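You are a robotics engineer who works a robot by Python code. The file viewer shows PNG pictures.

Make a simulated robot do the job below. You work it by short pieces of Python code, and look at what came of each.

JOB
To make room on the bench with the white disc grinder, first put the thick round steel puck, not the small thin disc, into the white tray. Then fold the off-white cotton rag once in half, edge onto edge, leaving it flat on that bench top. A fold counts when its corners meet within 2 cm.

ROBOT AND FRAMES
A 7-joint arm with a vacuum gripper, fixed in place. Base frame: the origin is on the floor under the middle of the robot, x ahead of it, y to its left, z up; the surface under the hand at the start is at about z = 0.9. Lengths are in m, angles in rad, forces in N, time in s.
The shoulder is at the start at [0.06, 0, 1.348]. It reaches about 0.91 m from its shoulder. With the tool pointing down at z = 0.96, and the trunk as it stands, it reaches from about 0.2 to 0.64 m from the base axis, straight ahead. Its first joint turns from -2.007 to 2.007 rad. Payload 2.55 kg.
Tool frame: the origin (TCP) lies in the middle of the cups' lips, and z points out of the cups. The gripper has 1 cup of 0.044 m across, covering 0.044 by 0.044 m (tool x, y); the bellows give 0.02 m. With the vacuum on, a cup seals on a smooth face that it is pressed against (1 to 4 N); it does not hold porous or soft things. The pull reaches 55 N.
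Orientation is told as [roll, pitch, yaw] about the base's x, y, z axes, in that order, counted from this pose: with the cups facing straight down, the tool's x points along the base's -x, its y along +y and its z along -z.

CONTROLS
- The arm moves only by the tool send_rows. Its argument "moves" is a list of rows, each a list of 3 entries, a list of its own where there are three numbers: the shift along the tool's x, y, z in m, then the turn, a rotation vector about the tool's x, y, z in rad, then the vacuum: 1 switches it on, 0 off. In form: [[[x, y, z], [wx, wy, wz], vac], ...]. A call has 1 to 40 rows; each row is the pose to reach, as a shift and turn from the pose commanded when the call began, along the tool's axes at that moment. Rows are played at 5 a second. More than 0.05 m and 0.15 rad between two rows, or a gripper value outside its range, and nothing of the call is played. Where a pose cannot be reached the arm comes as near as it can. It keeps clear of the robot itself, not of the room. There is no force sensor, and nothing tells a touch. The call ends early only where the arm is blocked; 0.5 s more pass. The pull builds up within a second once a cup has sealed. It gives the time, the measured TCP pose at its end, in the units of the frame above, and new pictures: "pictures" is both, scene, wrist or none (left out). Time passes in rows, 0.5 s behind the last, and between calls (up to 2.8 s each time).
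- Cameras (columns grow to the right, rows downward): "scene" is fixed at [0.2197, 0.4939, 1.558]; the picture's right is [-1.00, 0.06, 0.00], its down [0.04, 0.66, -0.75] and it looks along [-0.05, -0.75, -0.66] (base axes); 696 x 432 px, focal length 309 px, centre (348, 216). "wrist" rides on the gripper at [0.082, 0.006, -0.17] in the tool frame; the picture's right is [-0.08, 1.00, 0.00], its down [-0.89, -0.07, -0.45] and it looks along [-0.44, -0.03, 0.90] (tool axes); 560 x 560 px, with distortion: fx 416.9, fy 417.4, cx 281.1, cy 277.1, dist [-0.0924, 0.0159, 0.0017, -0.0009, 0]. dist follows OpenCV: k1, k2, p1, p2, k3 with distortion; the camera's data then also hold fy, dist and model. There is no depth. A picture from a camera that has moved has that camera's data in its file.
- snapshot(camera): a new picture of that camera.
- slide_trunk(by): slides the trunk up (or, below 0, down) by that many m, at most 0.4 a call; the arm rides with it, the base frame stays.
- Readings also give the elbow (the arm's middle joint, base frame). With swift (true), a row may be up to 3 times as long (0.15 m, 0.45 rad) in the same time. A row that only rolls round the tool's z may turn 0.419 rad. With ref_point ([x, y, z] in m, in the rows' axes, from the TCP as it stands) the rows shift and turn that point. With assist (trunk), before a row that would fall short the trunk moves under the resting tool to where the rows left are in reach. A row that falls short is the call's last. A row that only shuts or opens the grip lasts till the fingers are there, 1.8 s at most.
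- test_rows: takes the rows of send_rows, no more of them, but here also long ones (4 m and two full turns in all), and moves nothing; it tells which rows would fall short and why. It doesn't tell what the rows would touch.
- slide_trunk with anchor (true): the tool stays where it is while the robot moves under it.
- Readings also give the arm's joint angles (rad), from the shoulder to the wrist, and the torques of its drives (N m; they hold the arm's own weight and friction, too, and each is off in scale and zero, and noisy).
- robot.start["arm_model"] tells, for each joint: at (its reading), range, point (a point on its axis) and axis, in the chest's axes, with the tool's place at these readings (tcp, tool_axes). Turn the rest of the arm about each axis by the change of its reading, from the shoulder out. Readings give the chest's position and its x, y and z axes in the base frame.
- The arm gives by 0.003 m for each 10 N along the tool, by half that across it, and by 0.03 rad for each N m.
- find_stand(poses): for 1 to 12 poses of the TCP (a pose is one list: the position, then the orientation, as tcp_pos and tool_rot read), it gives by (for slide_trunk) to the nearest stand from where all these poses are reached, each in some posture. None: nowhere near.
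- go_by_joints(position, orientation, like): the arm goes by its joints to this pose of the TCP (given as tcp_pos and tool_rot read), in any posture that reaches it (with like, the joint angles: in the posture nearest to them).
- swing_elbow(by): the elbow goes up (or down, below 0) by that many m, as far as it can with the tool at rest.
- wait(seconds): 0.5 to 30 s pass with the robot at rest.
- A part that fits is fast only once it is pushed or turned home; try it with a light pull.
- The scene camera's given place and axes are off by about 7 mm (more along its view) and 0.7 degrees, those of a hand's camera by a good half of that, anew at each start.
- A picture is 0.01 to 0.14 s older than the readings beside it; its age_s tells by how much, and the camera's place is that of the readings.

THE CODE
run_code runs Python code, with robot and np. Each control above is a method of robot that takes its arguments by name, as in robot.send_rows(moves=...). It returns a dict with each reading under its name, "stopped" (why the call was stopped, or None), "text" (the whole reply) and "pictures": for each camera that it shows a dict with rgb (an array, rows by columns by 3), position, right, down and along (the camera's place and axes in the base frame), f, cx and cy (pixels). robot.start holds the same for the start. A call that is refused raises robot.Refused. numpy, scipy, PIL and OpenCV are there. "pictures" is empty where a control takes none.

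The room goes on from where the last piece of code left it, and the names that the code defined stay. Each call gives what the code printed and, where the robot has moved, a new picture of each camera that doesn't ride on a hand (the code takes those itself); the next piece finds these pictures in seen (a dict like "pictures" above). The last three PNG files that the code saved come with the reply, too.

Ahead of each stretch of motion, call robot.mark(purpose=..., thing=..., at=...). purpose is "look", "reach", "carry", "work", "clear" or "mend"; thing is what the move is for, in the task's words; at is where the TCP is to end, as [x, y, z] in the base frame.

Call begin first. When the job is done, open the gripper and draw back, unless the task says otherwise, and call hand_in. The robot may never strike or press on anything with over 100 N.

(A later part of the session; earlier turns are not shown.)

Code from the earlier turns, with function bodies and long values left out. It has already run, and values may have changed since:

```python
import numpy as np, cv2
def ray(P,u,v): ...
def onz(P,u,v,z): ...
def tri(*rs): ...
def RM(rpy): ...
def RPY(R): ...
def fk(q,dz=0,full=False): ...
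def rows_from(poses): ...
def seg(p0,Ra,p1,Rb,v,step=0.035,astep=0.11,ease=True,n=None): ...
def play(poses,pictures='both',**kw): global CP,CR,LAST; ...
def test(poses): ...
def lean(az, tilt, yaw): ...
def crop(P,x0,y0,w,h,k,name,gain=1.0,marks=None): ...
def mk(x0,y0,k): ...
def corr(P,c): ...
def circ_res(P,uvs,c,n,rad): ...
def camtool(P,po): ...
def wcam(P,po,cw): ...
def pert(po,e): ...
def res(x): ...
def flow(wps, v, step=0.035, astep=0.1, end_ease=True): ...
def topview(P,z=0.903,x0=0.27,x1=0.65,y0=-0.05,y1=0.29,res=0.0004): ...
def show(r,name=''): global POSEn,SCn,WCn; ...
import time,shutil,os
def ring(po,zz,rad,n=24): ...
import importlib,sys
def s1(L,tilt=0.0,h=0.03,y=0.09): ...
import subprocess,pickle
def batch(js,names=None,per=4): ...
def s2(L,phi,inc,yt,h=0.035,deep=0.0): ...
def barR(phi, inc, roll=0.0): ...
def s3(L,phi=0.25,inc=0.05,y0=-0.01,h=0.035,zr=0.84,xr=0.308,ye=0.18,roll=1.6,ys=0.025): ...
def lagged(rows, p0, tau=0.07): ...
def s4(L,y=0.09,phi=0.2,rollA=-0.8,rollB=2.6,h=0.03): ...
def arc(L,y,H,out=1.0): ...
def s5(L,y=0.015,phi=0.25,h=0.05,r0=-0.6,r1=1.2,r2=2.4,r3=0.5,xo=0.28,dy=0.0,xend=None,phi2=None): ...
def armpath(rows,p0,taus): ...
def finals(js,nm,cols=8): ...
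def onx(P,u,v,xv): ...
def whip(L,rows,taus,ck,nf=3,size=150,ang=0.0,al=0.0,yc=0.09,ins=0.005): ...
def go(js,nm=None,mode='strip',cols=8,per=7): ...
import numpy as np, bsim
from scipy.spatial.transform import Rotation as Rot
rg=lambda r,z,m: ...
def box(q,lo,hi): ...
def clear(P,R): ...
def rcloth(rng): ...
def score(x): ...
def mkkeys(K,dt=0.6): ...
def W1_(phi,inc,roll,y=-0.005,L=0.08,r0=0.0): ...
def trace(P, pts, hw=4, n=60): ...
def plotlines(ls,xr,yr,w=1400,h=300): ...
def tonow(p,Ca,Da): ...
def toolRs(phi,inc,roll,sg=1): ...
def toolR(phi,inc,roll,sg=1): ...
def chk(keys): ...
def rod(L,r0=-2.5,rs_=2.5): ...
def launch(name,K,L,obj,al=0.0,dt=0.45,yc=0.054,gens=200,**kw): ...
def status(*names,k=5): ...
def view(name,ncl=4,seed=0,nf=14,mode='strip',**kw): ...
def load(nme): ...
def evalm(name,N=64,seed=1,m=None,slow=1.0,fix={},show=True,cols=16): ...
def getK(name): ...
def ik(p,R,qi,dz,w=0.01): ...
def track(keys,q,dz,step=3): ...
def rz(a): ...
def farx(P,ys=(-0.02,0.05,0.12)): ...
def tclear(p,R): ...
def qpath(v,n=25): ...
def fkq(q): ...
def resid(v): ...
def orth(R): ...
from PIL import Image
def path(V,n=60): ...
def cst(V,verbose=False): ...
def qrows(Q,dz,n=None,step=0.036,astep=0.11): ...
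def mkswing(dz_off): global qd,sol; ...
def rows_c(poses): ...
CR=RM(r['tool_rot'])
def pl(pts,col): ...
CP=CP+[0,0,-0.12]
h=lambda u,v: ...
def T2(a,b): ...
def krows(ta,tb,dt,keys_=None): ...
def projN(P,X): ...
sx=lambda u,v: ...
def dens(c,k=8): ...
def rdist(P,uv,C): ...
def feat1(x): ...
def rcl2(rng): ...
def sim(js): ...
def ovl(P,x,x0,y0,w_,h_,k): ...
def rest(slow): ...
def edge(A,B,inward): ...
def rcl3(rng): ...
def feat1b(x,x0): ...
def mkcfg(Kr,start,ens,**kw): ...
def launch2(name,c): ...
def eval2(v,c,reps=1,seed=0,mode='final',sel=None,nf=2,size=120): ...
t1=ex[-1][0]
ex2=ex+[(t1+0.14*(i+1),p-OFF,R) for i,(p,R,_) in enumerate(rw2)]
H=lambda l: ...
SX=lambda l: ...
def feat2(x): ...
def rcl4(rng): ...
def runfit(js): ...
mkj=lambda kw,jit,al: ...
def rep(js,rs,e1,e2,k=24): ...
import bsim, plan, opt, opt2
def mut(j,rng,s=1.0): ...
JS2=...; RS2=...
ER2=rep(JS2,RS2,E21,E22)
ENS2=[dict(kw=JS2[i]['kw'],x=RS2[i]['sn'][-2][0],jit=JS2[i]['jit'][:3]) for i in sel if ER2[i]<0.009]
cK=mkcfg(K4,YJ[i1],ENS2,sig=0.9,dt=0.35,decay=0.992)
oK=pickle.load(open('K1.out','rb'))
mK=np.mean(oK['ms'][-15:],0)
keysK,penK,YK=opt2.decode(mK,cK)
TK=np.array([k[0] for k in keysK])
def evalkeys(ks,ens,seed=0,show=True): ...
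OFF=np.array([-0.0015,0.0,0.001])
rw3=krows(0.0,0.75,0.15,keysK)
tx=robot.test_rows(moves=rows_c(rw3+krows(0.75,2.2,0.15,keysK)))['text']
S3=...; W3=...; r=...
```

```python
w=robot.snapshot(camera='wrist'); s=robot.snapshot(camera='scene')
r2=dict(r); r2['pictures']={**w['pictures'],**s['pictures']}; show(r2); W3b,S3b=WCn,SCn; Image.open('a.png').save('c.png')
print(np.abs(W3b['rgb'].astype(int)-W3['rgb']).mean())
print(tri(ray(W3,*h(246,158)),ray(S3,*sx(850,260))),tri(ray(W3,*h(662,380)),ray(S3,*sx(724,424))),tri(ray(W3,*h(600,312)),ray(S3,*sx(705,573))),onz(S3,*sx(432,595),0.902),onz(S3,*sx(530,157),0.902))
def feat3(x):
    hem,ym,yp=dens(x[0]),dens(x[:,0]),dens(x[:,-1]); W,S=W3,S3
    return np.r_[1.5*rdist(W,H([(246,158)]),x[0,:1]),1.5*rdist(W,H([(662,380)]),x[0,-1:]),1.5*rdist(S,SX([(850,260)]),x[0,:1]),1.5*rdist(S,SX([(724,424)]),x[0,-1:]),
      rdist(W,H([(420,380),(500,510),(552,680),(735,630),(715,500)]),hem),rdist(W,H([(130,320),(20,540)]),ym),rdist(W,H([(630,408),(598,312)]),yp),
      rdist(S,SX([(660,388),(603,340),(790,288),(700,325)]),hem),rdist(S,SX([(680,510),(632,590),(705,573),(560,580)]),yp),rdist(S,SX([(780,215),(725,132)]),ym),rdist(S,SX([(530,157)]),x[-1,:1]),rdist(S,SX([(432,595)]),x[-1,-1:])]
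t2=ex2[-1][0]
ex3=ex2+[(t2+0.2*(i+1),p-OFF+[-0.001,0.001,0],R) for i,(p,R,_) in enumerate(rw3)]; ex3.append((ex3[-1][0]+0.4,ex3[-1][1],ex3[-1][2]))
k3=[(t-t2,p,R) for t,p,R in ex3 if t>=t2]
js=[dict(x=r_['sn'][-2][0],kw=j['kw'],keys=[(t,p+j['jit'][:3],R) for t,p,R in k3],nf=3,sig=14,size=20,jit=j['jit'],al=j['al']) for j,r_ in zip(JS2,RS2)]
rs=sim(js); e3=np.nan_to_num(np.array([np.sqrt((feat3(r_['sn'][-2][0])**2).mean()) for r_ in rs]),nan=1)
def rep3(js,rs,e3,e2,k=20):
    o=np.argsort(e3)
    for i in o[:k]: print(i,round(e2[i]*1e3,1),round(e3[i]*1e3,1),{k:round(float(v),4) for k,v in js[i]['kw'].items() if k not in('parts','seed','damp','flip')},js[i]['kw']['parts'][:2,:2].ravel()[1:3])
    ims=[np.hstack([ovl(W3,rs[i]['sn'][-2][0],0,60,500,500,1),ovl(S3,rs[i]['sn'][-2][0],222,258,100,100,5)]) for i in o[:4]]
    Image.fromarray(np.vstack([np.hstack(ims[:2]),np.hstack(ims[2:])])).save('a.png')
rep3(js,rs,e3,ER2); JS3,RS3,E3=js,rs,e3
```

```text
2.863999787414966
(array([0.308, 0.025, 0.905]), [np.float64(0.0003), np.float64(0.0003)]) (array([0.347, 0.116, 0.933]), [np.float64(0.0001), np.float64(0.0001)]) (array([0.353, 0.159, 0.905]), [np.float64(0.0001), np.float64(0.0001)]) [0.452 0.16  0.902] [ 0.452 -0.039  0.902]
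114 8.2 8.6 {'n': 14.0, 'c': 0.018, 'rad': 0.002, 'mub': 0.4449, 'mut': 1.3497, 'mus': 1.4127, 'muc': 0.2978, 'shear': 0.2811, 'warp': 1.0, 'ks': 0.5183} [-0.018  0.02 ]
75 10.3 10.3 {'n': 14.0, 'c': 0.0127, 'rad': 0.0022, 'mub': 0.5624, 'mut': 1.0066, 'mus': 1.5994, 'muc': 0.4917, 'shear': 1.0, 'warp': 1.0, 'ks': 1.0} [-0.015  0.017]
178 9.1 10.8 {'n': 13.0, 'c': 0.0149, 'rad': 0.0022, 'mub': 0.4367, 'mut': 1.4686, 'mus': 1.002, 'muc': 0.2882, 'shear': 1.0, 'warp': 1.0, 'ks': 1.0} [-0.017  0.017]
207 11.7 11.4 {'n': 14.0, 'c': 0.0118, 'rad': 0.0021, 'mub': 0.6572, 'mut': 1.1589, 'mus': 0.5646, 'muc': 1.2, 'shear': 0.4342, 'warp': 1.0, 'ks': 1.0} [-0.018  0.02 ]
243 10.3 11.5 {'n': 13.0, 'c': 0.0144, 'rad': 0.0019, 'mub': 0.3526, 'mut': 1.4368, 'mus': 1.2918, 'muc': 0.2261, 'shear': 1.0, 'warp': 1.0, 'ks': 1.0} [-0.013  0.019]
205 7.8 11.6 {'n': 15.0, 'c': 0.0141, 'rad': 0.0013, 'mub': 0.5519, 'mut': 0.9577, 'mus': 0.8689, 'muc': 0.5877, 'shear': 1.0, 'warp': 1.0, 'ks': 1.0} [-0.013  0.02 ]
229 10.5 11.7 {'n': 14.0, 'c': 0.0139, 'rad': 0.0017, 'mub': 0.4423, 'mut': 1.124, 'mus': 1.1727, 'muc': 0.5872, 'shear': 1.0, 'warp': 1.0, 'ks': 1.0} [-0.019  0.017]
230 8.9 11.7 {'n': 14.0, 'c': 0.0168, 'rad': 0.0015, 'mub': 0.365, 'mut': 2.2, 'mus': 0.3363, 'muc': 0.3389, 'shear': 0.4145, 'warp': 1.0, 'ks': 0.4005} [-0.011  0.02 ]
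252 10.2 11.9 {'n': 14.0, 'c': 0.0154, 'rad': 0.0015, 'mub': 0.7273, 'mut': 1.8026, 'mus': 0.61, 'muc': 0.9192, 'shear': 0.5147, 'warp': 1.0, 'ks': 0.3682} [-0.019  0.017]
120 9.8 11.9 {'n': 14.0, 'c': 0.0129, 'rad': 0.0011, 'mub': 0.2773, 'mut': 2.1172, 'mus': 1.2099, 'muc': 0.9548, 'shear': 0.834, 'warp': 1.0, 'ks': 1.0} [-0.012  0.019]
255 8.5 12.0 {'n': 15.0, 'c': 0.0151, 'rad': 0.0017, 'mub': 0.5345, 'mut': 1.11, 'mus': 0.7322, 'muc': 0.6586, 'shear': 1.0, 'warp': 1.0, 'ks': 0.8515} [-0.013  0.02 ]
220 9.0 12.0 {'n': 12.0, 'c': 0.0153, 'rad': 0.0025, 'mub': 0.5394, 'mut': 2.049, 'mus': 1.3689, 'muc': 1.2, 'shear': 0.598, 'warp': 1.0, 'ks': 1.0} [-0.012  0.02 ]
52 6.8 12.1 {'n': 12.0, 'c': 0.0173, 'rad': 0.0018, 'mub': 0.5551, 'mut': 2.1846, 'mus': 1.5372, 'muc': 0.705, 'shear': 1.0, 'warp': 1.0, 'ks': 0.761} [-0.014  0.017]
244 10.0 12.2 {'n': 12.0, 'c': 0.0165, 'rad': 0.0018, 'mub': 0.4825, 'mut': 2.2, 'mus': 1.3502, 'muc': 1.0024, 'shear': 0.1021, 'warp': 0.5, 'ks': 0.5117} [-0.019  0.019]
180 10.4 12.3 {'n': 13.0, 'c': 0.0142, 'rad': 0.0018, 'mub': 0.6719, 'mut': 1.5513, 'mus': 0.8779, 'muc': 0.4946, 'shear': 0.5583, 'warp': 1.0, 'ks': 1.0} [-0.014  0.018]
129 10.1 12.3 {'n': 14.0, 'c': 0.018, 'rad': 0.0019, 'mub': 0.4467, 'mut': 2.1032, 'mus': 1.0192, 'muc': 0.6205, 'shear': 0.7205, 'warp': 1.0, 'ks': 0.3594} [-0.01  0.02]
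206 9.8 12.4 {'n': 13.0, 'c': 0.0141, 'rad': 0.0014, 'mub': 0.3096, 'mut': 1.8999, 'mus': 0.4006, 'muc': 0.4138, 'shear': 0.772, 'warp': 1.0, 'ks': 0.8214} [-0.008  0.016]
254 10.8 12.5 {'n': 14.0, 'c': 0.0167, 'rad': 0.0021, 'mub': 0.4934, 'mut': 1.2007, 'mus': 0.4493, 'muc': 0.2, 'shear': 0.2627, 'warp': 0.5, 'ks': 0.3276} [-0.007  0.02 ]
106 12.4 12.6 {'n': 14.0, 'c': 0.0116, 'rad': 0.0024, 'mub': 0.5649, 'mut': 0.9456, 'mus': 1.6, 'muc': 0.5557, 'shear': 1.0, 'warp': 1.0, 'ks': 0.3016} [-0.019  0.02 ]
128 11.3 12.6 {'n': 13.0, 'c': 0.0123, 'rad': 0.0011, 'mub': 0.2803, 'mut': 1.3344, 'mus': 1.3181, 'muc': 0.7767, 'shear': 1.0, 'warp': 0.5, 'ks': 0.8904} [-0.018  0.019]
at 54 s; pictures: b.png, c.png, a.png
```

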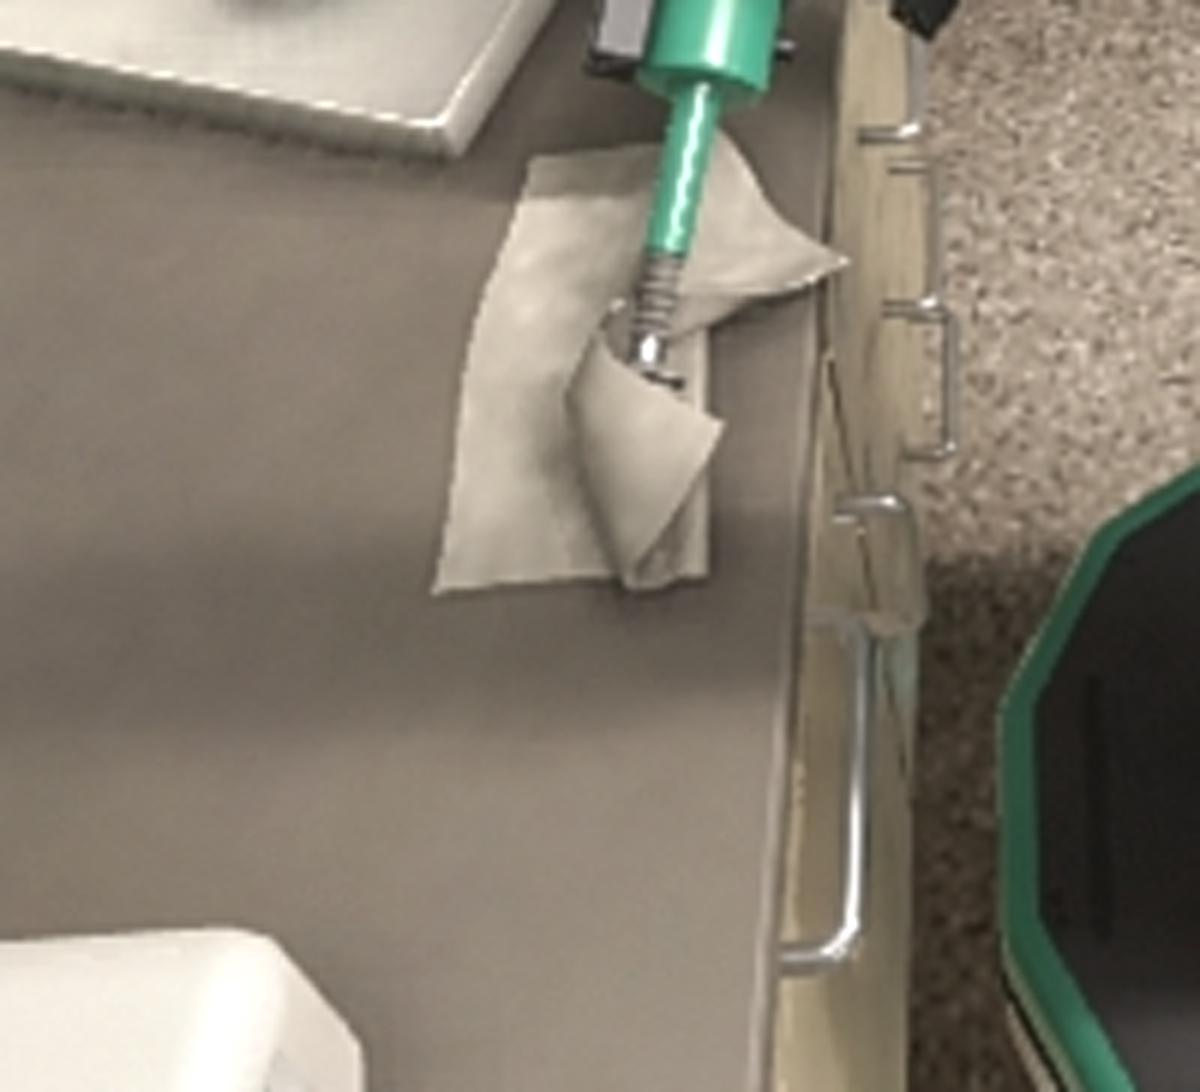

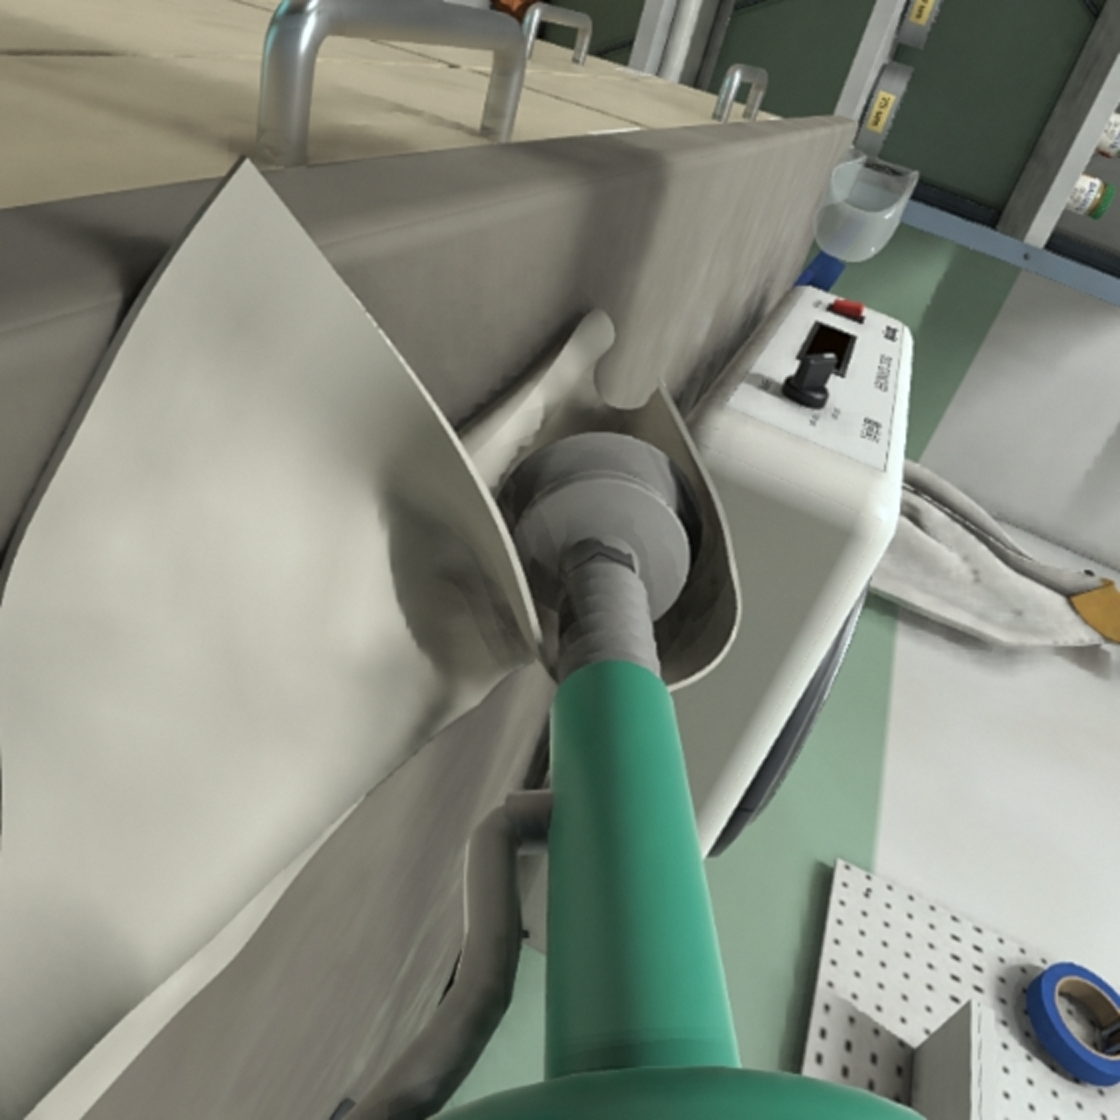

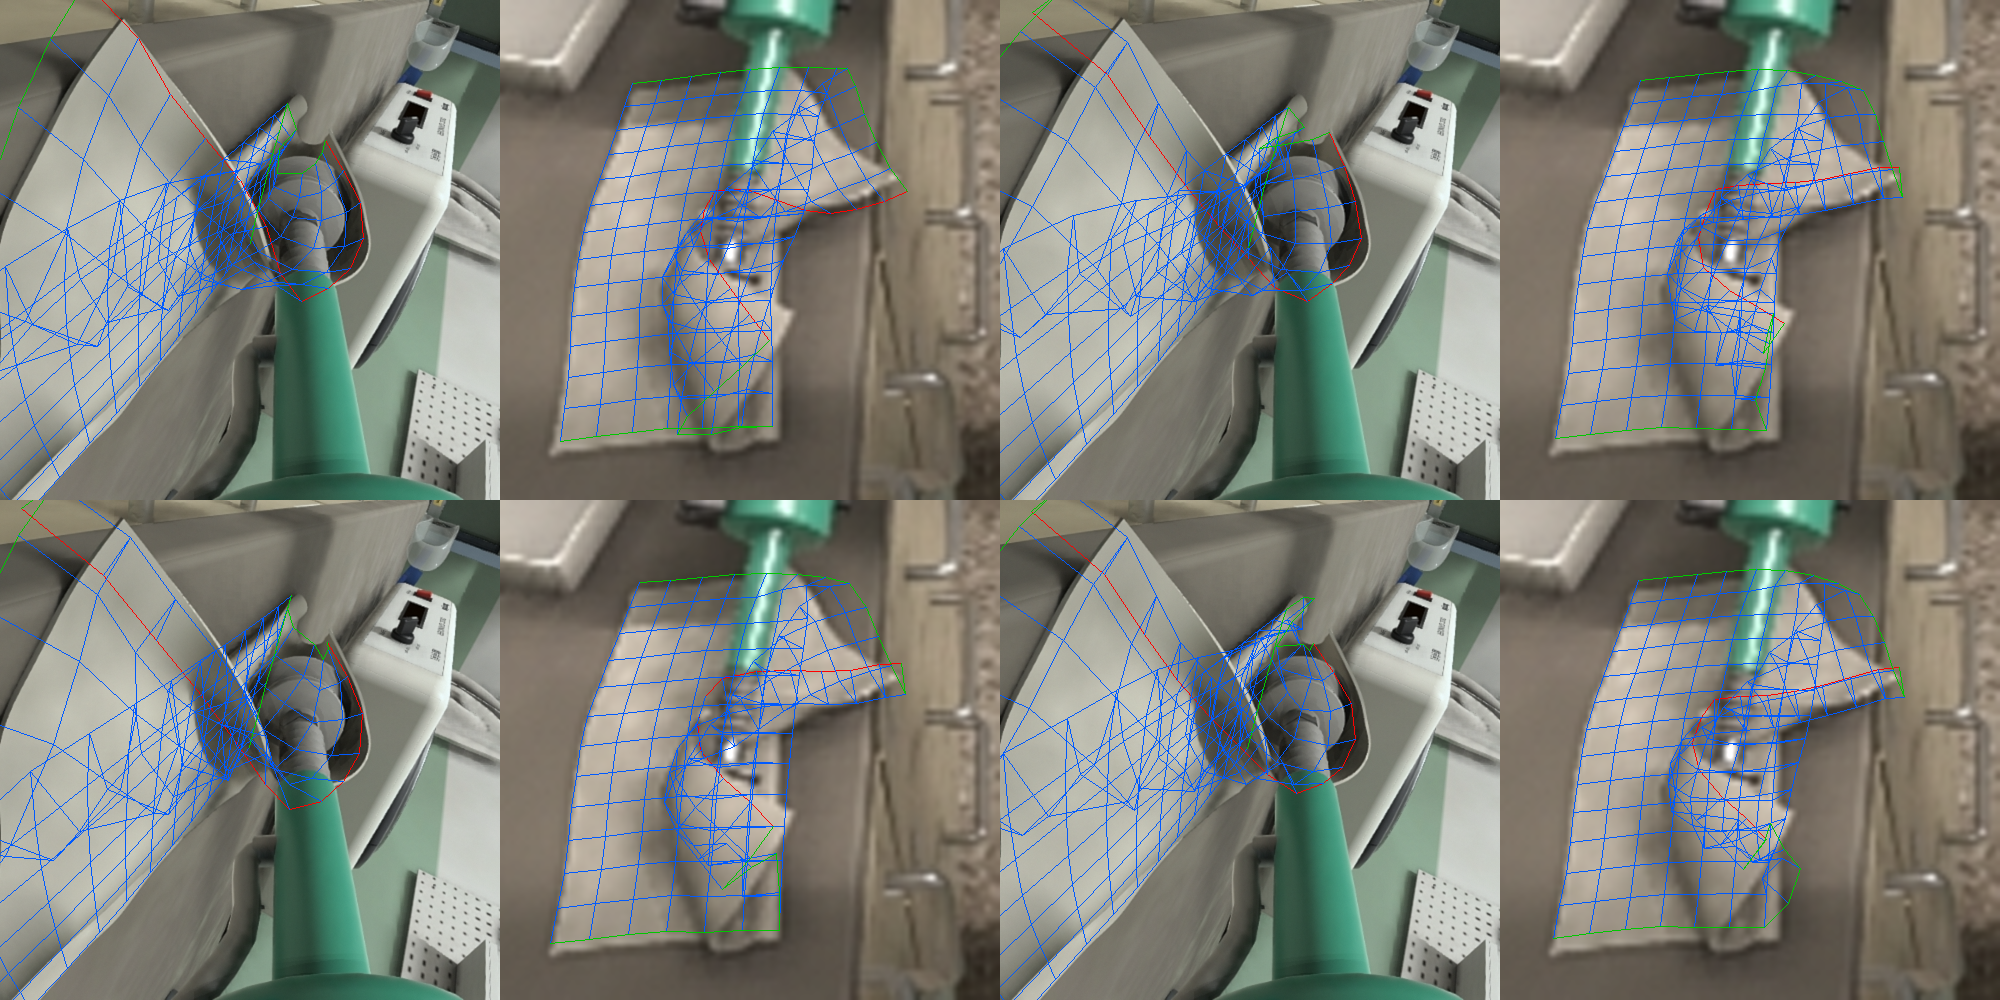

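```python
o=np.argsort(ER2)[:12]
ims=[ovl(S3,RS3[i]['sn'][-2][0],222,258,100,100,4) for i in o]
for im,i in zip(ims,o): cv2.putText(im,f"n{JS3[i]['kw']['n']} e{E3[i]*1e3:.0f} c{JS3[i]['kw']['c']*1e3:.0f} b{JS3[i]['kw']['mub']:.2f} t{JS3[i]['kw']['mut']:.1f}",(5,390),0,0.6,(255,255,255),1)
Image.fromarray(np.vstack([np.hstack(ims[k:k+4]) for k in (0,4,8)])).save('a.png')
crop(S3,222,258,100,100,11,'b.png',1.15)
for i in o: x=RS3[i]['sn'][-2][0]; print(x[0,0],x[0,-1],x[-1,0],x[-1,-1])
```

```text
[ 0.441 -0.04   0.914] [0.351 0.119 0.945] [ 0.452 -0.044  0.902] [0.455 0.154 0.902]
[ 0.438 -0.043  0.91 ] [0.348 0.121 0.956] [ 0.448 -0.047  0.902] [0.453 0.151 0.902]
[ 0.379 -0.041  0.91 ] [0.353 0.126 0.938] [ 0.452 -0.044  0.902] [0.457 0.154 0.902]
[ 0.358 -0.032  0.904] [0.344 0.123 0.94 ] [ 0.455 -0.043  0.901] [0.452 0.154 0.901]
[ 0.348 -0.028  0.905] [0.355 0.121 0.931] [ 0.452 -0.039  0.902] [0.453 0.159 0.902]
[ 0.378 -0.037  0.905] [0.352 0.126 0.93 ] [ 0.451 -0.041  0.902] [0.464 0.155 0.902]
[ 0.433 -0.039  0.923] [0.351 0.125 0.931] [ 0.451 -0.043  0.902] [0.465 0.154 0.902]
[ 0.353 -0.028  0.903] [0.339 0.109 0.936] [ 0.451 -0.045  0.901] [0.451 0.154 0.901]
[ 0.346 -0.029  0.906] [0.348 0.118 0.934] [ 0.452 -0.041  0.901] [0.472 0.156 0.901]
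[ 0.438 -0.041  0.919] [0.352 0.129 0.941] [ 0.453 -0.045  0.902] [0.459 0.152 0.902]
[ 0.353 -0.026  0.902] [0.347 0.116 0.935] [ 0.449 -0.04   0.901] [0.461 0.157 0.901]
[ 0.44  -0.041  0.918] [0.353 0.13  0.94 ] [ 0.453 -0.045  0.902] [0.457 0.152 0.902]
at 54 s; pictures: a.png, b.png
```

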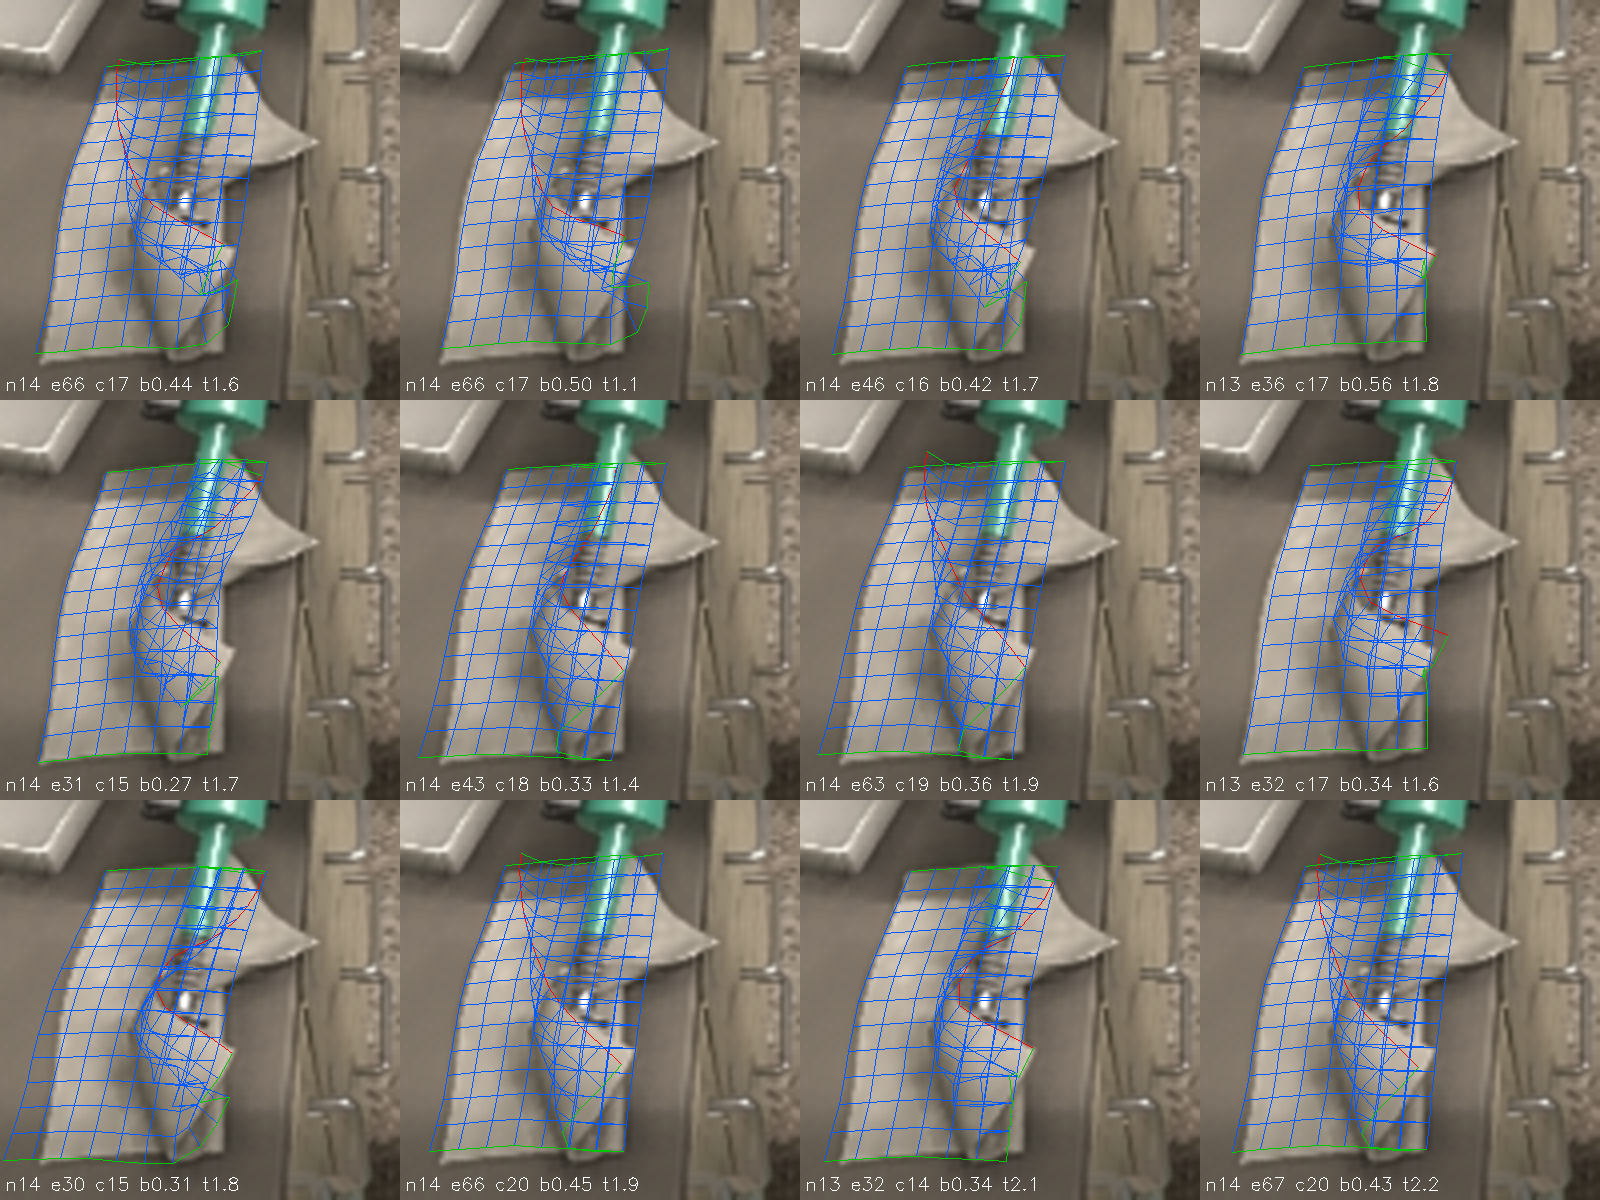

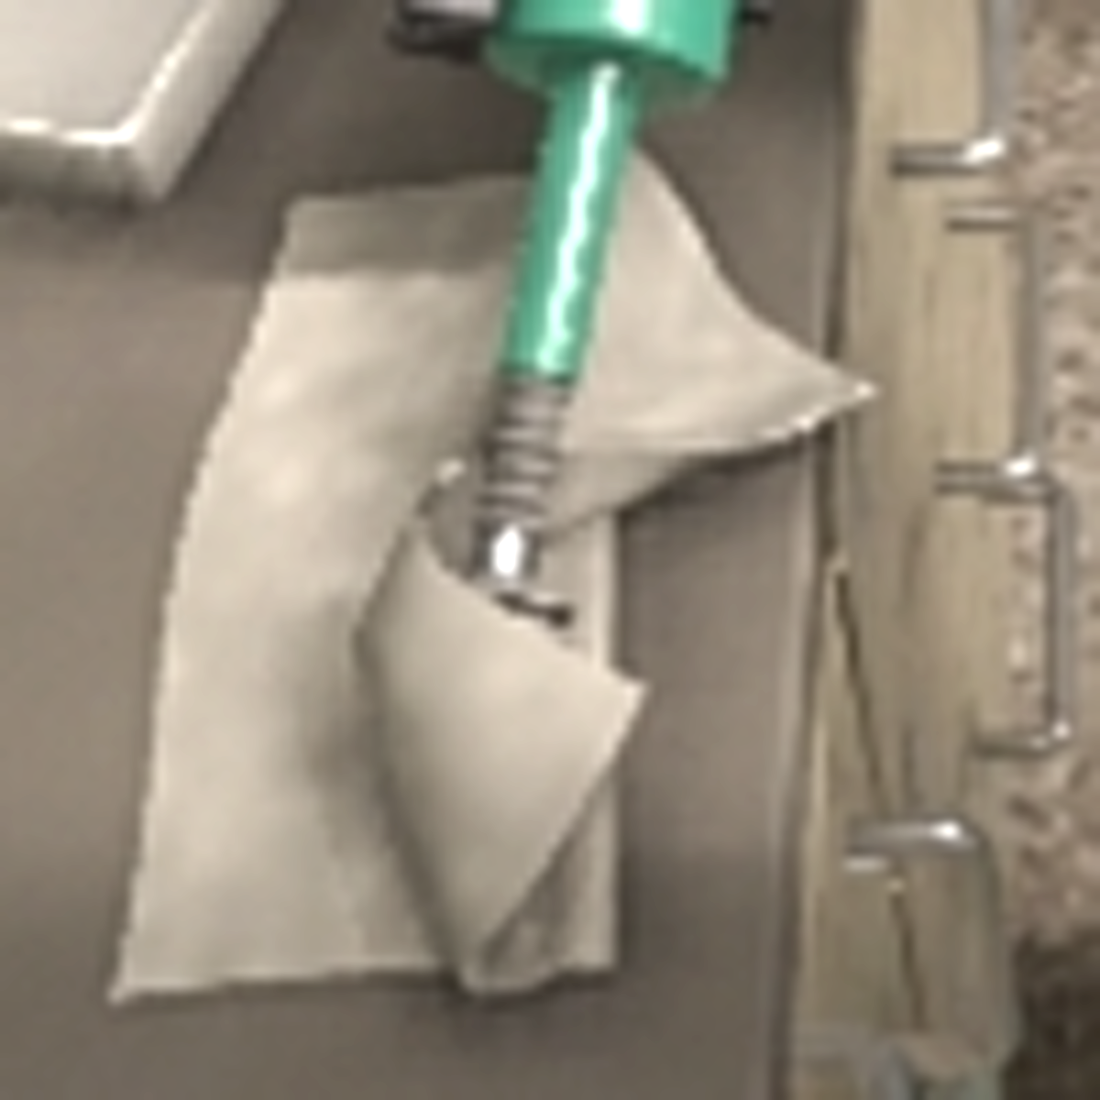

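```python
s=open('bsim.py').read()
if 'flip==2' not in s:
    s=s.replace("T+=[(a,b,d),(b,c,d)] if flip else","T+=[(a,b,d),(b,c,d)] if ((i+j)%2 if flip==2 else flip) else"); open('bsim.py','w').write(s)
for m_ in ('bsim','plan','opt','opt2'): sys.modules.pop(m_,None)
import bsim, plan, opt, opt2
T3=ex3[-1][0]+0.1; NF=42
ka,kb=int(np.floor((t1+0.05)/T3*(NF-2))),int(np.floor((t2+0.05)/T3*(NF-2))); print(t1,ka*T3/(NF-2),t2,kb*T3/(NF-2),T3)
mkj3=lambda kw,jit,al:dict(L=0.066+jit[3],al=al,yc=0.054,keys=[(t,p+jit[:3],R) for t,p,R in ex3],kw=kw,nf=NF,sig=14,jit=jit)
open('work3.py','w').write(open('work2.py').read().replace("r['gaps']=bsim.gaps(r['x']); r['im']=np.hstack([bsim.draw(j.get('kw',{}),a,b,j.get('size',125),j.get('o',(0.39,0.09,0.91)),j.get('span',0.3)) for a,b in r['sn']])","pass"))
def sim(js):
    pickle.dump(js,open('jobs.pkl','wb')); o=subprocess.run([sys.executable,'work3.py','jobs.pkl','res.pkl'],capture_output=True,text=True)
    if o.returncode: print(o.stderr[-1500:])
    return pickle.load(open('res.pkl','rb'))
rms=lambda f:float(np.nan_to_num(np.sqrt((f**2).mean()),nan=1))
def runfit3(js):
    rs=sim(js); out=[]
    for j,r_ in zip(js,rs):
        sn=r_['sn']; e=np.array([rms(feat1b(sn[ka][0],sn[0][0])),rms(feat2(sn[kb][0])),rms(feat3(sn[-2][0]))])
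        out.append(dict(kw=j['kw'],jit=j['jit'],al=j['al'],e=e,E=np.sqrt(e**2@[0.25,0.3,0.45]),x=sn[-2][0],x2=sn[kb][0]))
    return out
lu=lambda rng,a,b:float(np.exp(rng.uniform(np.log(a),np.log(b))))
def rcl5(rng):
    k=opt.rcloth(rng); k['parts']=k['parts'].copy(); k['parts'][0,1]=-rng.uniform(0.008,0.02)
    k.update(n=int(rng.integers(10,17)),flip=int(rng.choice([0,0,1,2])),c=rng.uniform(0.012,0.026),mub=rng.uniform(0.28,0.7),mut=rng.uniform(0.9,2.0),mus=rng.uniform(0.4,1.3),muc=rng.uniform(0.3,1.0),rad=rng.uniform(0.001,0.0025),shear=lu(rng,0.15,1),ks=lu(rng,0.04,1),warp=float(rng.choice([1,1,0.5]))); return k
def repP(POP,k=20):
    POP.sort(key=lambda p:p['E'])
    for p in POP[:k]: print((p['e']*1e3).round(1),{k:round(float(v),4) for k,v in p['kw'].items() if k not in('parts','seed','damp')},p['kw']['parts'][:2,:2].ravel()[1:3])
    ims=[np.hstack([ovl(W3,p['x'],0,60,500,500,1),ovl(S3,p['x'],222,258,100,100,5)]) for p in POP[:4]]
    Image.fromarray(np.vstack([np.hstack(ims[:2]),np.hstack(ims[2:])])).save('a.png')
rng=np.random.default_rng(41); t0=time.time()
POP=runfit3([mkj3(rcl5(rng),opt.rj(rng)*[0.8,0.6,0.8,0.8],rng.normal(0,0.008)) for i in range(640)]); print(time.time()-t0); repP(POP)
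```

```text
2.65 2.7 4.5 4.5 6.0
457.022145986557
[ 4.2 10.1  7.6] {'n': 14.0, 'flip': 0.0, 'c': 0.0143, 'rad': 0.0019, 'mub': 0.4792, 'mut': 1.9152, 'mus': 1.1313, 'muc': 0.6439, 'shear': 0.2442, 'ks': 0.9134, 'warp': 1.0} [-0.019  0.018]
[ 4.5 10.   9.9] {'n': 11.0, 'flip': 2.0, 'c': 0.013, 'rad': 0.0019, 'mub': 0.415, 'mut': 1.94, 'mus': 0.6495, 'muc': 0.8804, 'shear': 0.6121, 'ks': 0.2423, 'warp': 0.5} [-0.017  0.018]
[ 3.9  9.7 10.5] {'n': 13.0, 'flip': 2.0, 'c': 0.0203, 'rad': 0.0021, 'mub': 0.3539, 'mut': 1.6098, 'mus': 0.8088, 'muc': 0.5236, 'shear': 0.434, 'ks': 0.8176, 'warp': 1.0} [-0.018  0.018]
[ 3.7 11.1  9.6] {'n': 13.0, 'flip': 2.0, 'c': 0.0148, 'rad': 0.0018, 'mub': 0.2978, 'mut': 1.3747, 'mus': 0.852, 'muc': 0.6335, 'shear': 0.9284, 'ks': 0.4407, 'warp': 1.0} [-0.013  0.018]
[ 6.  10.1 11.1] {'n': 13.0, 'flip': 2.0, 'c': 0.0205, 'rad': 0.0023, 'mub': 0.3615, 'mut': 1.5265, 'mus': 0.467, 'muc': 0.9576, 'shear': 0.6389, 'ks': 0.5882, 'warp': 1.0} [-0.016  0.018]
[ 3.4 10.8 11.4] {'n': 16.0, 'flip': 0.0, 'c': 0.0145, 'rad': 0.0019, 'mub': 0.3966, 'mut': 1.5503, 'mus': 1.1588, 'muc': 0.4784, 'shear': 0.4146, 'ks': 0.8099, 'warp': 1.0} [-0.015  0.018]
[ 3.4 11.6 11.1] {'n': 14.0, 'flip': 2.0, 'c': 0.0157, 'rad': 0.0018, 'mub': 0.3253, 'mut': 1.3785, 'mus': 0.9212, 'muc': 0.6366, 'shear': 0.535, 'ks': 0.6787, 'warp': 0.5} [-0.016  0.012]
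[ 2.3 11.6 11.4] {'n': 13.0, 'flip': 0.0, 'c': 0.0178, 'rad': 0.0021, 'mub': 0.3847, 'mut': 1.6182, 'mus': 0.7508, 'muc': 0.4792, 'shear': 0.1589, 'ks': 0.4023, 'warp': 0.5} [-0.009  0.018]
[ 3.6 12.  11. ] {'n': 16.0, 'flip': 0.0, 'c': 0.0185, 'rad': 0.0018, 'mub': 0.4719, 'mut': 1.7992, 'mus': 0.7176, 'muc': 0.5292, 'shear': 0.1887, 'ks': 0.4212, 'warp': 1.0} [-0.02   0.012]
[ 4.5 13.8  9.3] {'n': 11.0, 'flip': 2.0, 'c': 0.0121, 'rad': 0.0024, 'mub': 0.4316, 'mut': 1.4742, 'mus': 0.9664, 'muc': 0.3034, 'shear': 0.2643, 'ks': 0.624, 'warp': 1.0} [-0.017  0.018]
[ 4.4  9.9 12.6] {'n': 11.0, 'flip': 2.0, 'c': 0.0148, 'rad': 0.0011, 'mub': 0.3859, 'mut': 1.4564, 'mus': 1.0324, 'muc': 0.8761, 'shear': 0.95, 'ks': 0.5763, 'warp': 1.0} [-0.015  0.018]
[ 3.5 12.6 11.1] {'n': 15.0, 'flip': 0.0, 'c': 0.0189, 'rad': 0.002, 'mub': 0.549, 'mut': 1.4903, 'mus': 0.8053, 'muc': 0.4394, 'shear': 0.7958, 'ks': 0.3976, 'warp': 1.0} [-0.014  0.012]
[ 4.  10.  12.7] {'n': 15.0, 'flip': 2.0, 'c': 0.0192, 'rad': 0.0023, 'mub': 0.6018, 'mut': 1.649, 'mus': 0.7205, 'muc': 0.6208, 'shear': 0.5278, 'ks': 0.9707, 'warp': 1.0} [-0.014  0.018]
[ 4.8 12.4 11.1] {'n': 13.0, 'flip': 2.0, 'c': 0.013, 'rad': 0.0011, 'mub': 0.3941, 'mut': 0.999, 'mus': 1.0478, 'muc': 0.3159, 'shear': 0.29, 'ks': 0.5523, 'warp': 1.0} [-0.019  0.018]
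[ 3.1 11.6 12.2] {'n': 16.0, 'flip': 2.0, 'c': 0.0163, 'rad': 0.0018, 'mub': 0.3522, 'mut': 1.3955, 'mus': 1.1903, 'muc': 0.9749, 'shear': 0.4125, 'ks': 0.8769, 'warp': 1.0} [-0.02   0.018]
[ 3.5 13.1 11.2] {'n': 16.0, 'flip': 0.0, 'c': 0.0197, 'rad': 0.0012, 'mub': 0.3865, 'mut': 0.9632, 'mus': 0.5159, 'muc': 0.4713, 'shear': 0.7749, 'ks': 0.473, 'warp': 0.5} [-0.017  0.018]
[ 4.6 13.5 10.7] {'n': 10.0, 'flip': 2.0, 'c': 0.0133, 'rad': 0.0022, 'mub': 0.5009, 'mut': 1.6082, 'mus': 1.1511, 'muc': 0.6438, 'shear': 0.3134, 'ks': 0.274, 'warp': 1.0} [-0.017  0.012]
[ 3.5 12.5 11.8] {'n': 12.0, 'flip': 0.0, 'c': 0.0213, 'rad': 0.0023, 'mub': 0.6702, 'mut': 1.3423, 'mus': 1.172, 'muc': 0.7129, 'shear': 0.2719, 'ks': 0.2115, 'warp': 1.0} [-0.009  0.018]
[ 5.  13.5 10.8] {'n': 11.0, 'flip': 0.0, 'c': 0.013, 'rad': 0.0014, 'mub': 0.4544, 'mut': 1.8449, 'mus': 0.9177, 'muc': 0.8904, 'shear': 0.382, 'ks': 0.9846, 'warp': 1.0} [-0.009  0.018]
[ 5.7 13.4 10.9] {'n': 11.0, 'flip': 2.0, 'c': 0.0122, 'rad': 0.0016, 'mub': 0.5198, 'mut': 1.759, 'mus': 0.8649, 'muc': 0.6734, 'shear': 0.3702, 'ks': 0.9475, 'warp': 1.0} [-0.011  0.012]
at 54 s; pictures: a.png
```

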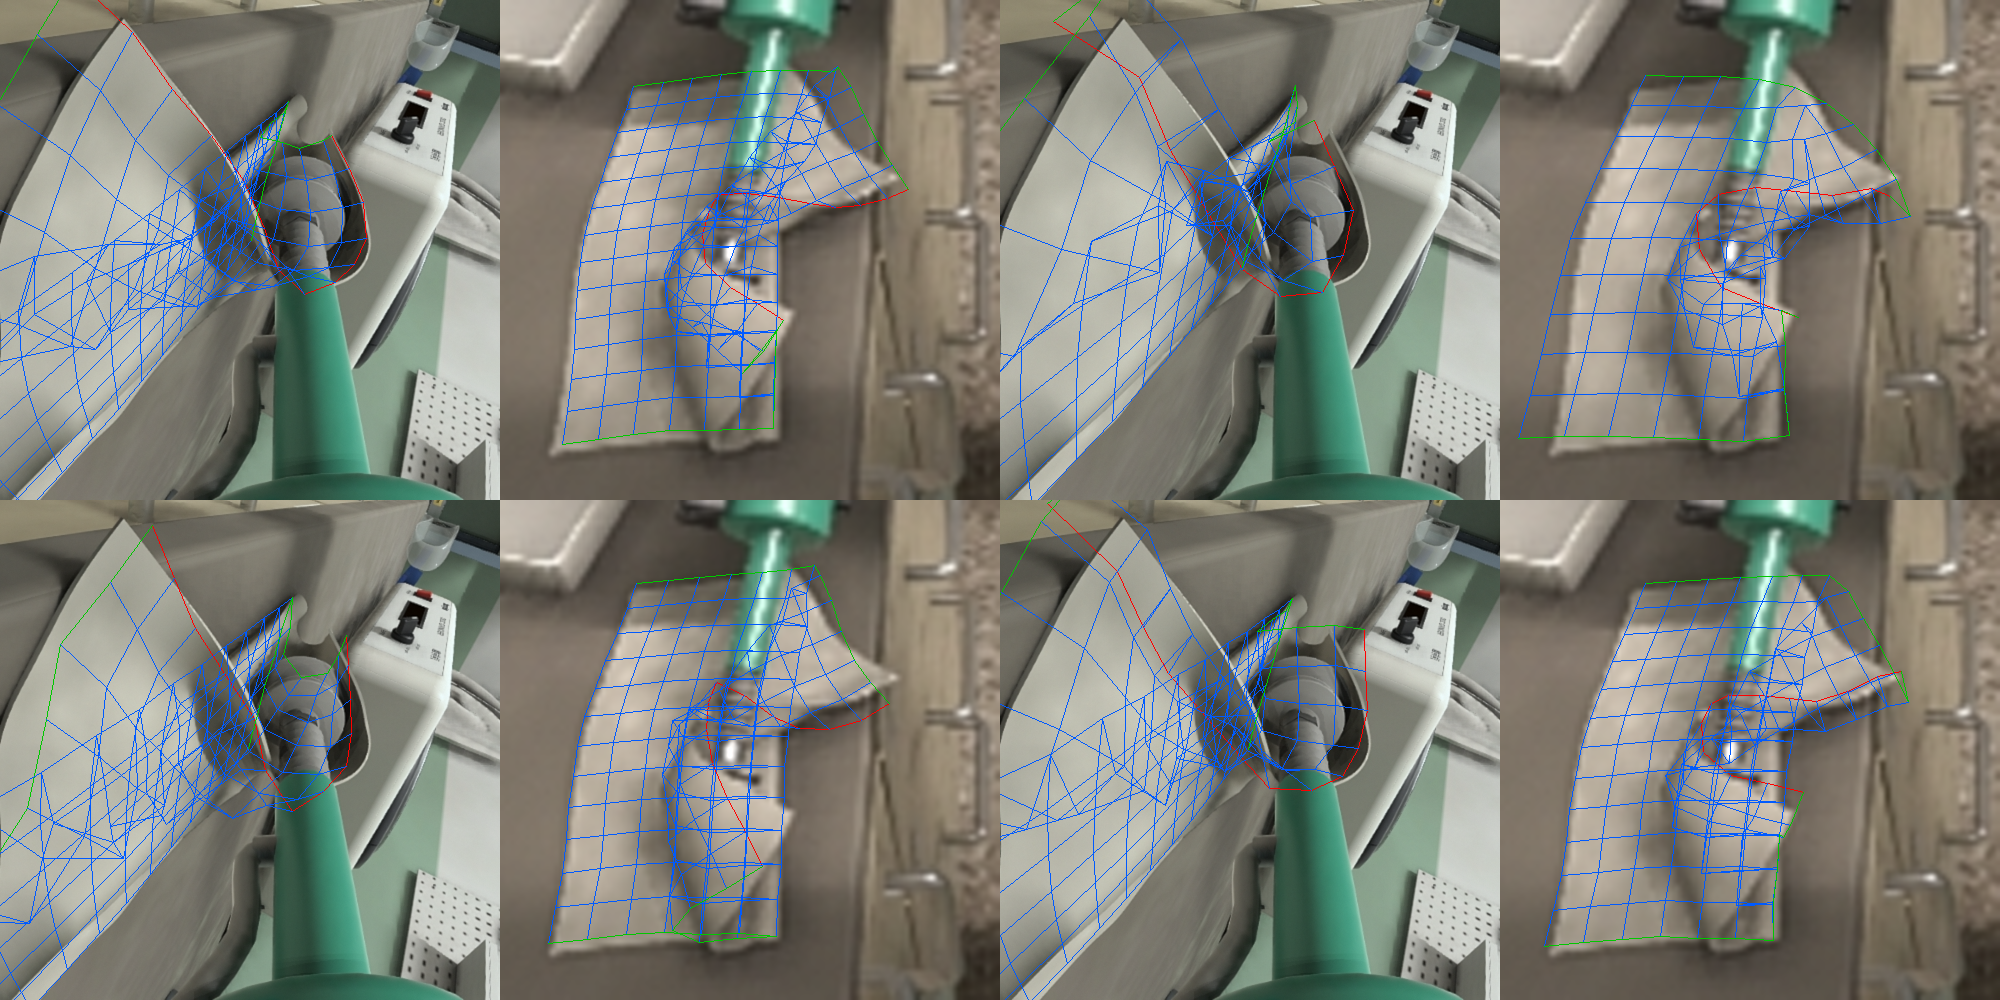

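```python
def dens(c,k=8):
    c=np.asarray(c)
    for _ in range(3):
        mid=(c[:-1]+c[1:])/2; v=c.copy(); v[1:-1]=(c[:-2]+6*c[1:-1]+c[2:])/8; o=np.empty((2*len(c)-1,3)); o[::2]=v; o[1::2]=mid; c=o
    return c
print([(round(p['e'][2]*1e3,1),round(rms(feat3(p['x']))*1e3,1)) for p in POP[:8]])
for p in POP[:200]:
    p['e'][1]=rms(feat2(p['x2'])); p['e'][2]=rms(feat3(p['x'])); p['E']=np.sqrt(p['e']**2@[0.25,0.3,0.45])
POP=sorted(POP[:200],key=lambda p:p['E'])
def mut3(p,rng,s=1.0):
    k=dict(p['kw']); k['parts']=k['parts'].copy()
    for key,sd,lo,hi in [('c',0.12,0.009,0.032),('mub',0.2,0.2,1.0),('mut',0.2,0.7,2.4),('mus',0.25,0.3,1.6),('muc',0.35,0.05,1.2),('rad',0.2,0.0008,0.003),('shear',0.5,0.03,1),('ks',0.4,0.03,1),('damp',0.3,1,15)]:
        k[key]=float(np.clip(k[key]*np.exp(rng.normal()*sd*s),lo,hi))
    if rng.random()<0.3: k['n']=int(np.clip(k['n']+rng.choice([-1,1]),10,17))
    if rng.random()<0.15: k['warp']=float(rng.choice([0,0.5,1]))
    k['parts'][0,1]=np.clip(k['parts'][0,1]+rng.normal()*0.003*s,-0.026,-0.007); k['parts'][1,0]=np.clip(k['parts'][1,0]+rng.normal()*0.002*s,0.011,0.02); k['seed']=int(rng.integers(1e6))
    k['parts'][0,3]=np.clip(k['parts'][0,3]+rng.normal()*0.0008*s,0.001,0.0035)
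    return mkj3(k,0.85*p['jit']+0.55*opt.rj(rng)*[1,0.9,1,1],0.8*p['al']+0.6*rng.normal(0,0.008))
t0=time.time()
for it in range(7):
    POP+=runfit3([mut3(p,rng) for p in POP[:24]*8]); POP.sort(key=lambda p:p['E']); POP=POP[:200]; print(it,[round(POP[i]['E']*1e3,1) for i in (0,8,24)],round(time.time()-t0))
repP(POP,24)
```

```text
[(np.float64(7.6), 7.8), (np.float64(9.9), 9.9), (np.float64(10.5), 10.6), (np.float64(9.6), 9.6), (np.float64(11.1), 11.1), (np.float64(11.4), 11.5), (np.float64(11.1), 11.1), (np.float64(11.4), 11.4)]
0 [np.float64(8.0), np.float64(8.4), np.float64(9.5)] 163
1 [np.float64(6.4), np.float64(8.1), np.float64(8.5)] 320
2 [np.float64(6.4), np.float64(7.7), np.float64(8.1)] 494
3 [np.float64(6.4), np.float64(7.4), np.float64(7.9)] 674
4 [np.float64(6.4), np.float64(7.0), np.float64(7.6)] 906
5 [np.float64(6.4), np.float64(6.7), np.float64(7.1)] 1136
6 [np.float64(6.3), np.float64(6.6), np.float64(6.8)] 1385
[5.9 8.  5. ] {'n': 11.0, 'flip': 2.0, 'c': 0.019, 'rad': 0.002, 'mub': 0.6275, 'mut': 1.3672, 'mus': 0.5931, 'muc': 0.3521, 'shear': 0.0538, 'ks': 0.3775, 'warp': 1.0} [-0.026  0.02 ]
[4.4 7.9 6.2] {'n': 11.0, 'flip': 2.0, 'c': 0.0171, 'rad': 0.0024, 'mub': 0.495, 'mut': 1.397, 'mus': 0.7096, 'muc': 0.4284, 'shear': 0.1075, 'ks': 0.417, 'warp': 1.0} [-0.021  0.017]
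[4.8 8.3 5.8] {'n': 11.0, 'flip': 2.0, 'c': 0.0194, 'rad': 0.0018, 'mub': 1.0, 'mut': 1.6365, 'mus': 1.041, 'muc': 0.7461, 'shear': 0.0601, 'ks': 0.629, 'warp': 1.0} [-0.023  0.015]
[4.3 8.1 6.2] {'n': 11.0, 'flip': 2.0, 'c': 0.0166, 'rad': 0.0023, 'mub': 0.5347, 'mut': 1.662, 'mus': 0.5657, 'muc': 0.4492, 'shear': 0.095, 'ks': 0.4294, 'warp': 1.0} [-0.019  0.02 ]
[4.6 8.8 5.7] {'n': 11.0, 'flip': 2.0, 'c': 0.0185, 'rad': 0.0016, 'mub': 0.7162, 'mut': 1.5514, 'mus': 1.119, 'muc': 0.6751, 'shear': 0.0683, 'ks': 0.4212, 'warp': 1.0} [-0.022  0.018]
[5.7 7.5 6.4] {'n': 11.0, 'flip': 2.0, 'c': 0.0188, 'rad': 0.0023, 'mub': 0.9453, 'mut': 2.4, 'mus': 1.4417, 'muc': 0.6519, 'shear': 0.0709, 'ks': 0.7841, 'warp': 1.0} [-0.021  0.014]
[5.5 7.9 6.1] {'n': 11.0, 'flip': 2.0, 'c': 0.0177, 'rad': 0.0017, 'mub': 0.4361, 'mut': 2.2285, 'mus': 0.6312, 'muc': 0.4198, 'shear': 0.03, 'ks': 0.5331, 'warp': 1.0} [-0.022  0.017]
[4.6 8.2 6.4] {'n': 11.0, 'flip': 2.0, 'c': 0.0172, 'rad': 0.0019, 'mub': 0.764, 'mut': 1.6471, 'mus': 1.1173, 'muc': 0.2496, 'shear': 0.03, 'ks': 0.4512, 'warp': 1.0} [-0.023  0.02 ]
[4.8 8.1 6.4] {'n': 11.0, 'flip': 2.0, 'c': 0.0176, 'rad': 0.0017, 'mub': 0.6705, 'mut': 1.8016, 'mus': 0.7917, 'muc': 0.4416, 'shear': 0.0435, 'ks': 0.4361, 'warp': 1.0} [-0.026  0.02 ]
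[4.9 8.2 6.3] {'n': 11.0, 'flip': 2.0, 'c': 0.0181, 'rad': 0.0021, 'mub': 0.6989, 'mut': 1.4946, 'mus': 1.5614, 'muc': 1.2, 'shear': 0.1281, 'ks': 0.4851, 'warp': 1.0} [-0.024  0.017]
[4.2 9.3 5.5] {'n': 11.0, 'flip': 2.0, 'c': 0.0175, 'rad': 0.0015, 'mub': 0.8161, 'mut': 1.462, 'mus': 1.2054, 'muc': 0.4155, 'shear': 0.077, 'ks': 0.3172, 'warp': 1.0} [-0.025  0.016]
[5.2 8.  6.5] {'n': 11.0, 'flip': 2.0, 'c': 0.0167, 'rad': 0.0022, 'mub': 0.8336, 'mut': 1.3982, 'mus': 0.5799, 'muc': 0.4921, 'shear': 0.03, 'ks': 0.3087, 'warp': 1.0} [-0.026  0.017]
[4.8 8.  6.6] {'n': 11.0, 'flip': 2.0, 'c': 0.0158, 'rad': 0.0024, 'mub': 0.484, 'mut': 1.4856, 'mus': 0.5769, 'muc': 0.9421, 'shear': 0.0467, 'ks': 0.7797, 'warp': 1.0} [-0.017  0.02 ]
[5.1 8.2 6.4] {'n': 11.0, 'flip': 2.0, 'c': 0.0179, 'rad': 0.0017, 'mub': 0.583, 'mut': 2.0748, 'mus': 0.9884, 'muc': 0.3507, 'shear': 0.0446, 'ks': 0.6058, 'warp': 1.0} [-0.025  0.016]
[4.6 8.6 6.3] {'n': 11.0, 'flip': 2.0, 'c': 0.0172, 'rad': 0.0012, 'mub': 0.7927, 'mut': 1.0868, 'mus': 0.8595, 'muc': 0.6881, 'shear': 0.03, 'ks': 0.466, 'warp': 1.0} [-0.026  0.014]
[6.  7.5 6.5] {'n': 13.0, 'flip': 0.0, 'c': 0.0155, 'rad': 0.0027, 'mub': 0.5472, 'mut': 2.4, 'mus': 1.4819, 'muc': 0.6262, 'shear': 0.03, 'ks': 1.0, 'warp': 1.0} [-0.019  0.019]
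[4.6 8.5 6.4] {'n': 11.0, 'flip': 2.0, 'c': 0.0178, 'rad': 0.002, 'mub': 0.5595, 'mut': 2.1084, 'mus': 1.2652, 'muc': 0.4776, 'shear': 0.0309, 'ks': 0.5638, 'warp': 1.0} [-0.025  0.017]
[6.3 8.4 5.7] {'n': 14.0, 'flip': 0.0, 'c': 0.0139, 'rad': 0.0025, 'mub': 0.6285, 'mut': 2.4, 'mus': 1.2702, 'muc': 0.5724, 'shear': 0.03, 'ks': 1.0, 'warp': 1.0} [-0.02   0.019]
[5.2 8.3 6.4] {'n': 11.0, 'flip': 2.0, 'c': 0.017, 'rad': 0.0016, 'mub': 0.6612, 'mut': 2.0717, 'mus': 0.9599, 'muc': 0.2675, 'shear': 0.0351, 'ks': 1.0, 'warp': 1.0} [-0.024  0.019]
[4.9 8.2 6.6] {'n': 11.0, 'flip': 2.0, 'c': 0.0166, 'rad': 0.0017, 'mub': 0.5885, 'mut': 1.8491, 'mus': 0.6623, 'muc': 0.4285, 'shear': 0.0615, 'ks': 0.4556, 'warp': 1.0} [-0.026  0.018]
[5.  8.2 6.6] {'n': 11.0, 'flip': 2.0, 'c': 0.018, 'rad': 0.0022, 'mub': 0.5156, 'mut': 1.8363, 'mus': 0.5393, 'muc': 0.4419, 'shear': 0.03, 'ks': 0.3914, 'warp': 0.5} [-0.026  0.02 ]
[5.1 7.9 6.9] {'n': 11.0, 'flip': 2.0, 'c': 0.0184, 'rad': 0.0018, 'mub': 0.4206, 'mut': 1.9523, 'mus': 1.0869, 'muc': 0.3632, 'shear': 0.0371, 'ks': 1.0, 'warp': 1.0} [-0.026  0.02 ]
[5.  8.1 6.8] {'n': 11.0, 'flip': 2.0, 'c': 0.016, 'rad': 0.0019, 'mub': 0.5511, 'mut': 1.486, 'mus': 0.65, 'muc': 0.1982, 'shear': 0.0375, 'ks': 0.6643, 'warp': 1.0} [-0.026  0.017]
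[4.3 8.8 6.5] {'n': 11.0, 'flip': 2.0, 'c': 0.0172, 'rad': 0.0015, 'mub': 0.5783, 'mut': 2.1092, 'mus': 0.6337, 'muc': 0.3095, 'shear': 0.0479, 'ks': 0.2781, 'warp': 1.0} [-0.026  0.02 ]
at 54 s; pictures: a.png
```

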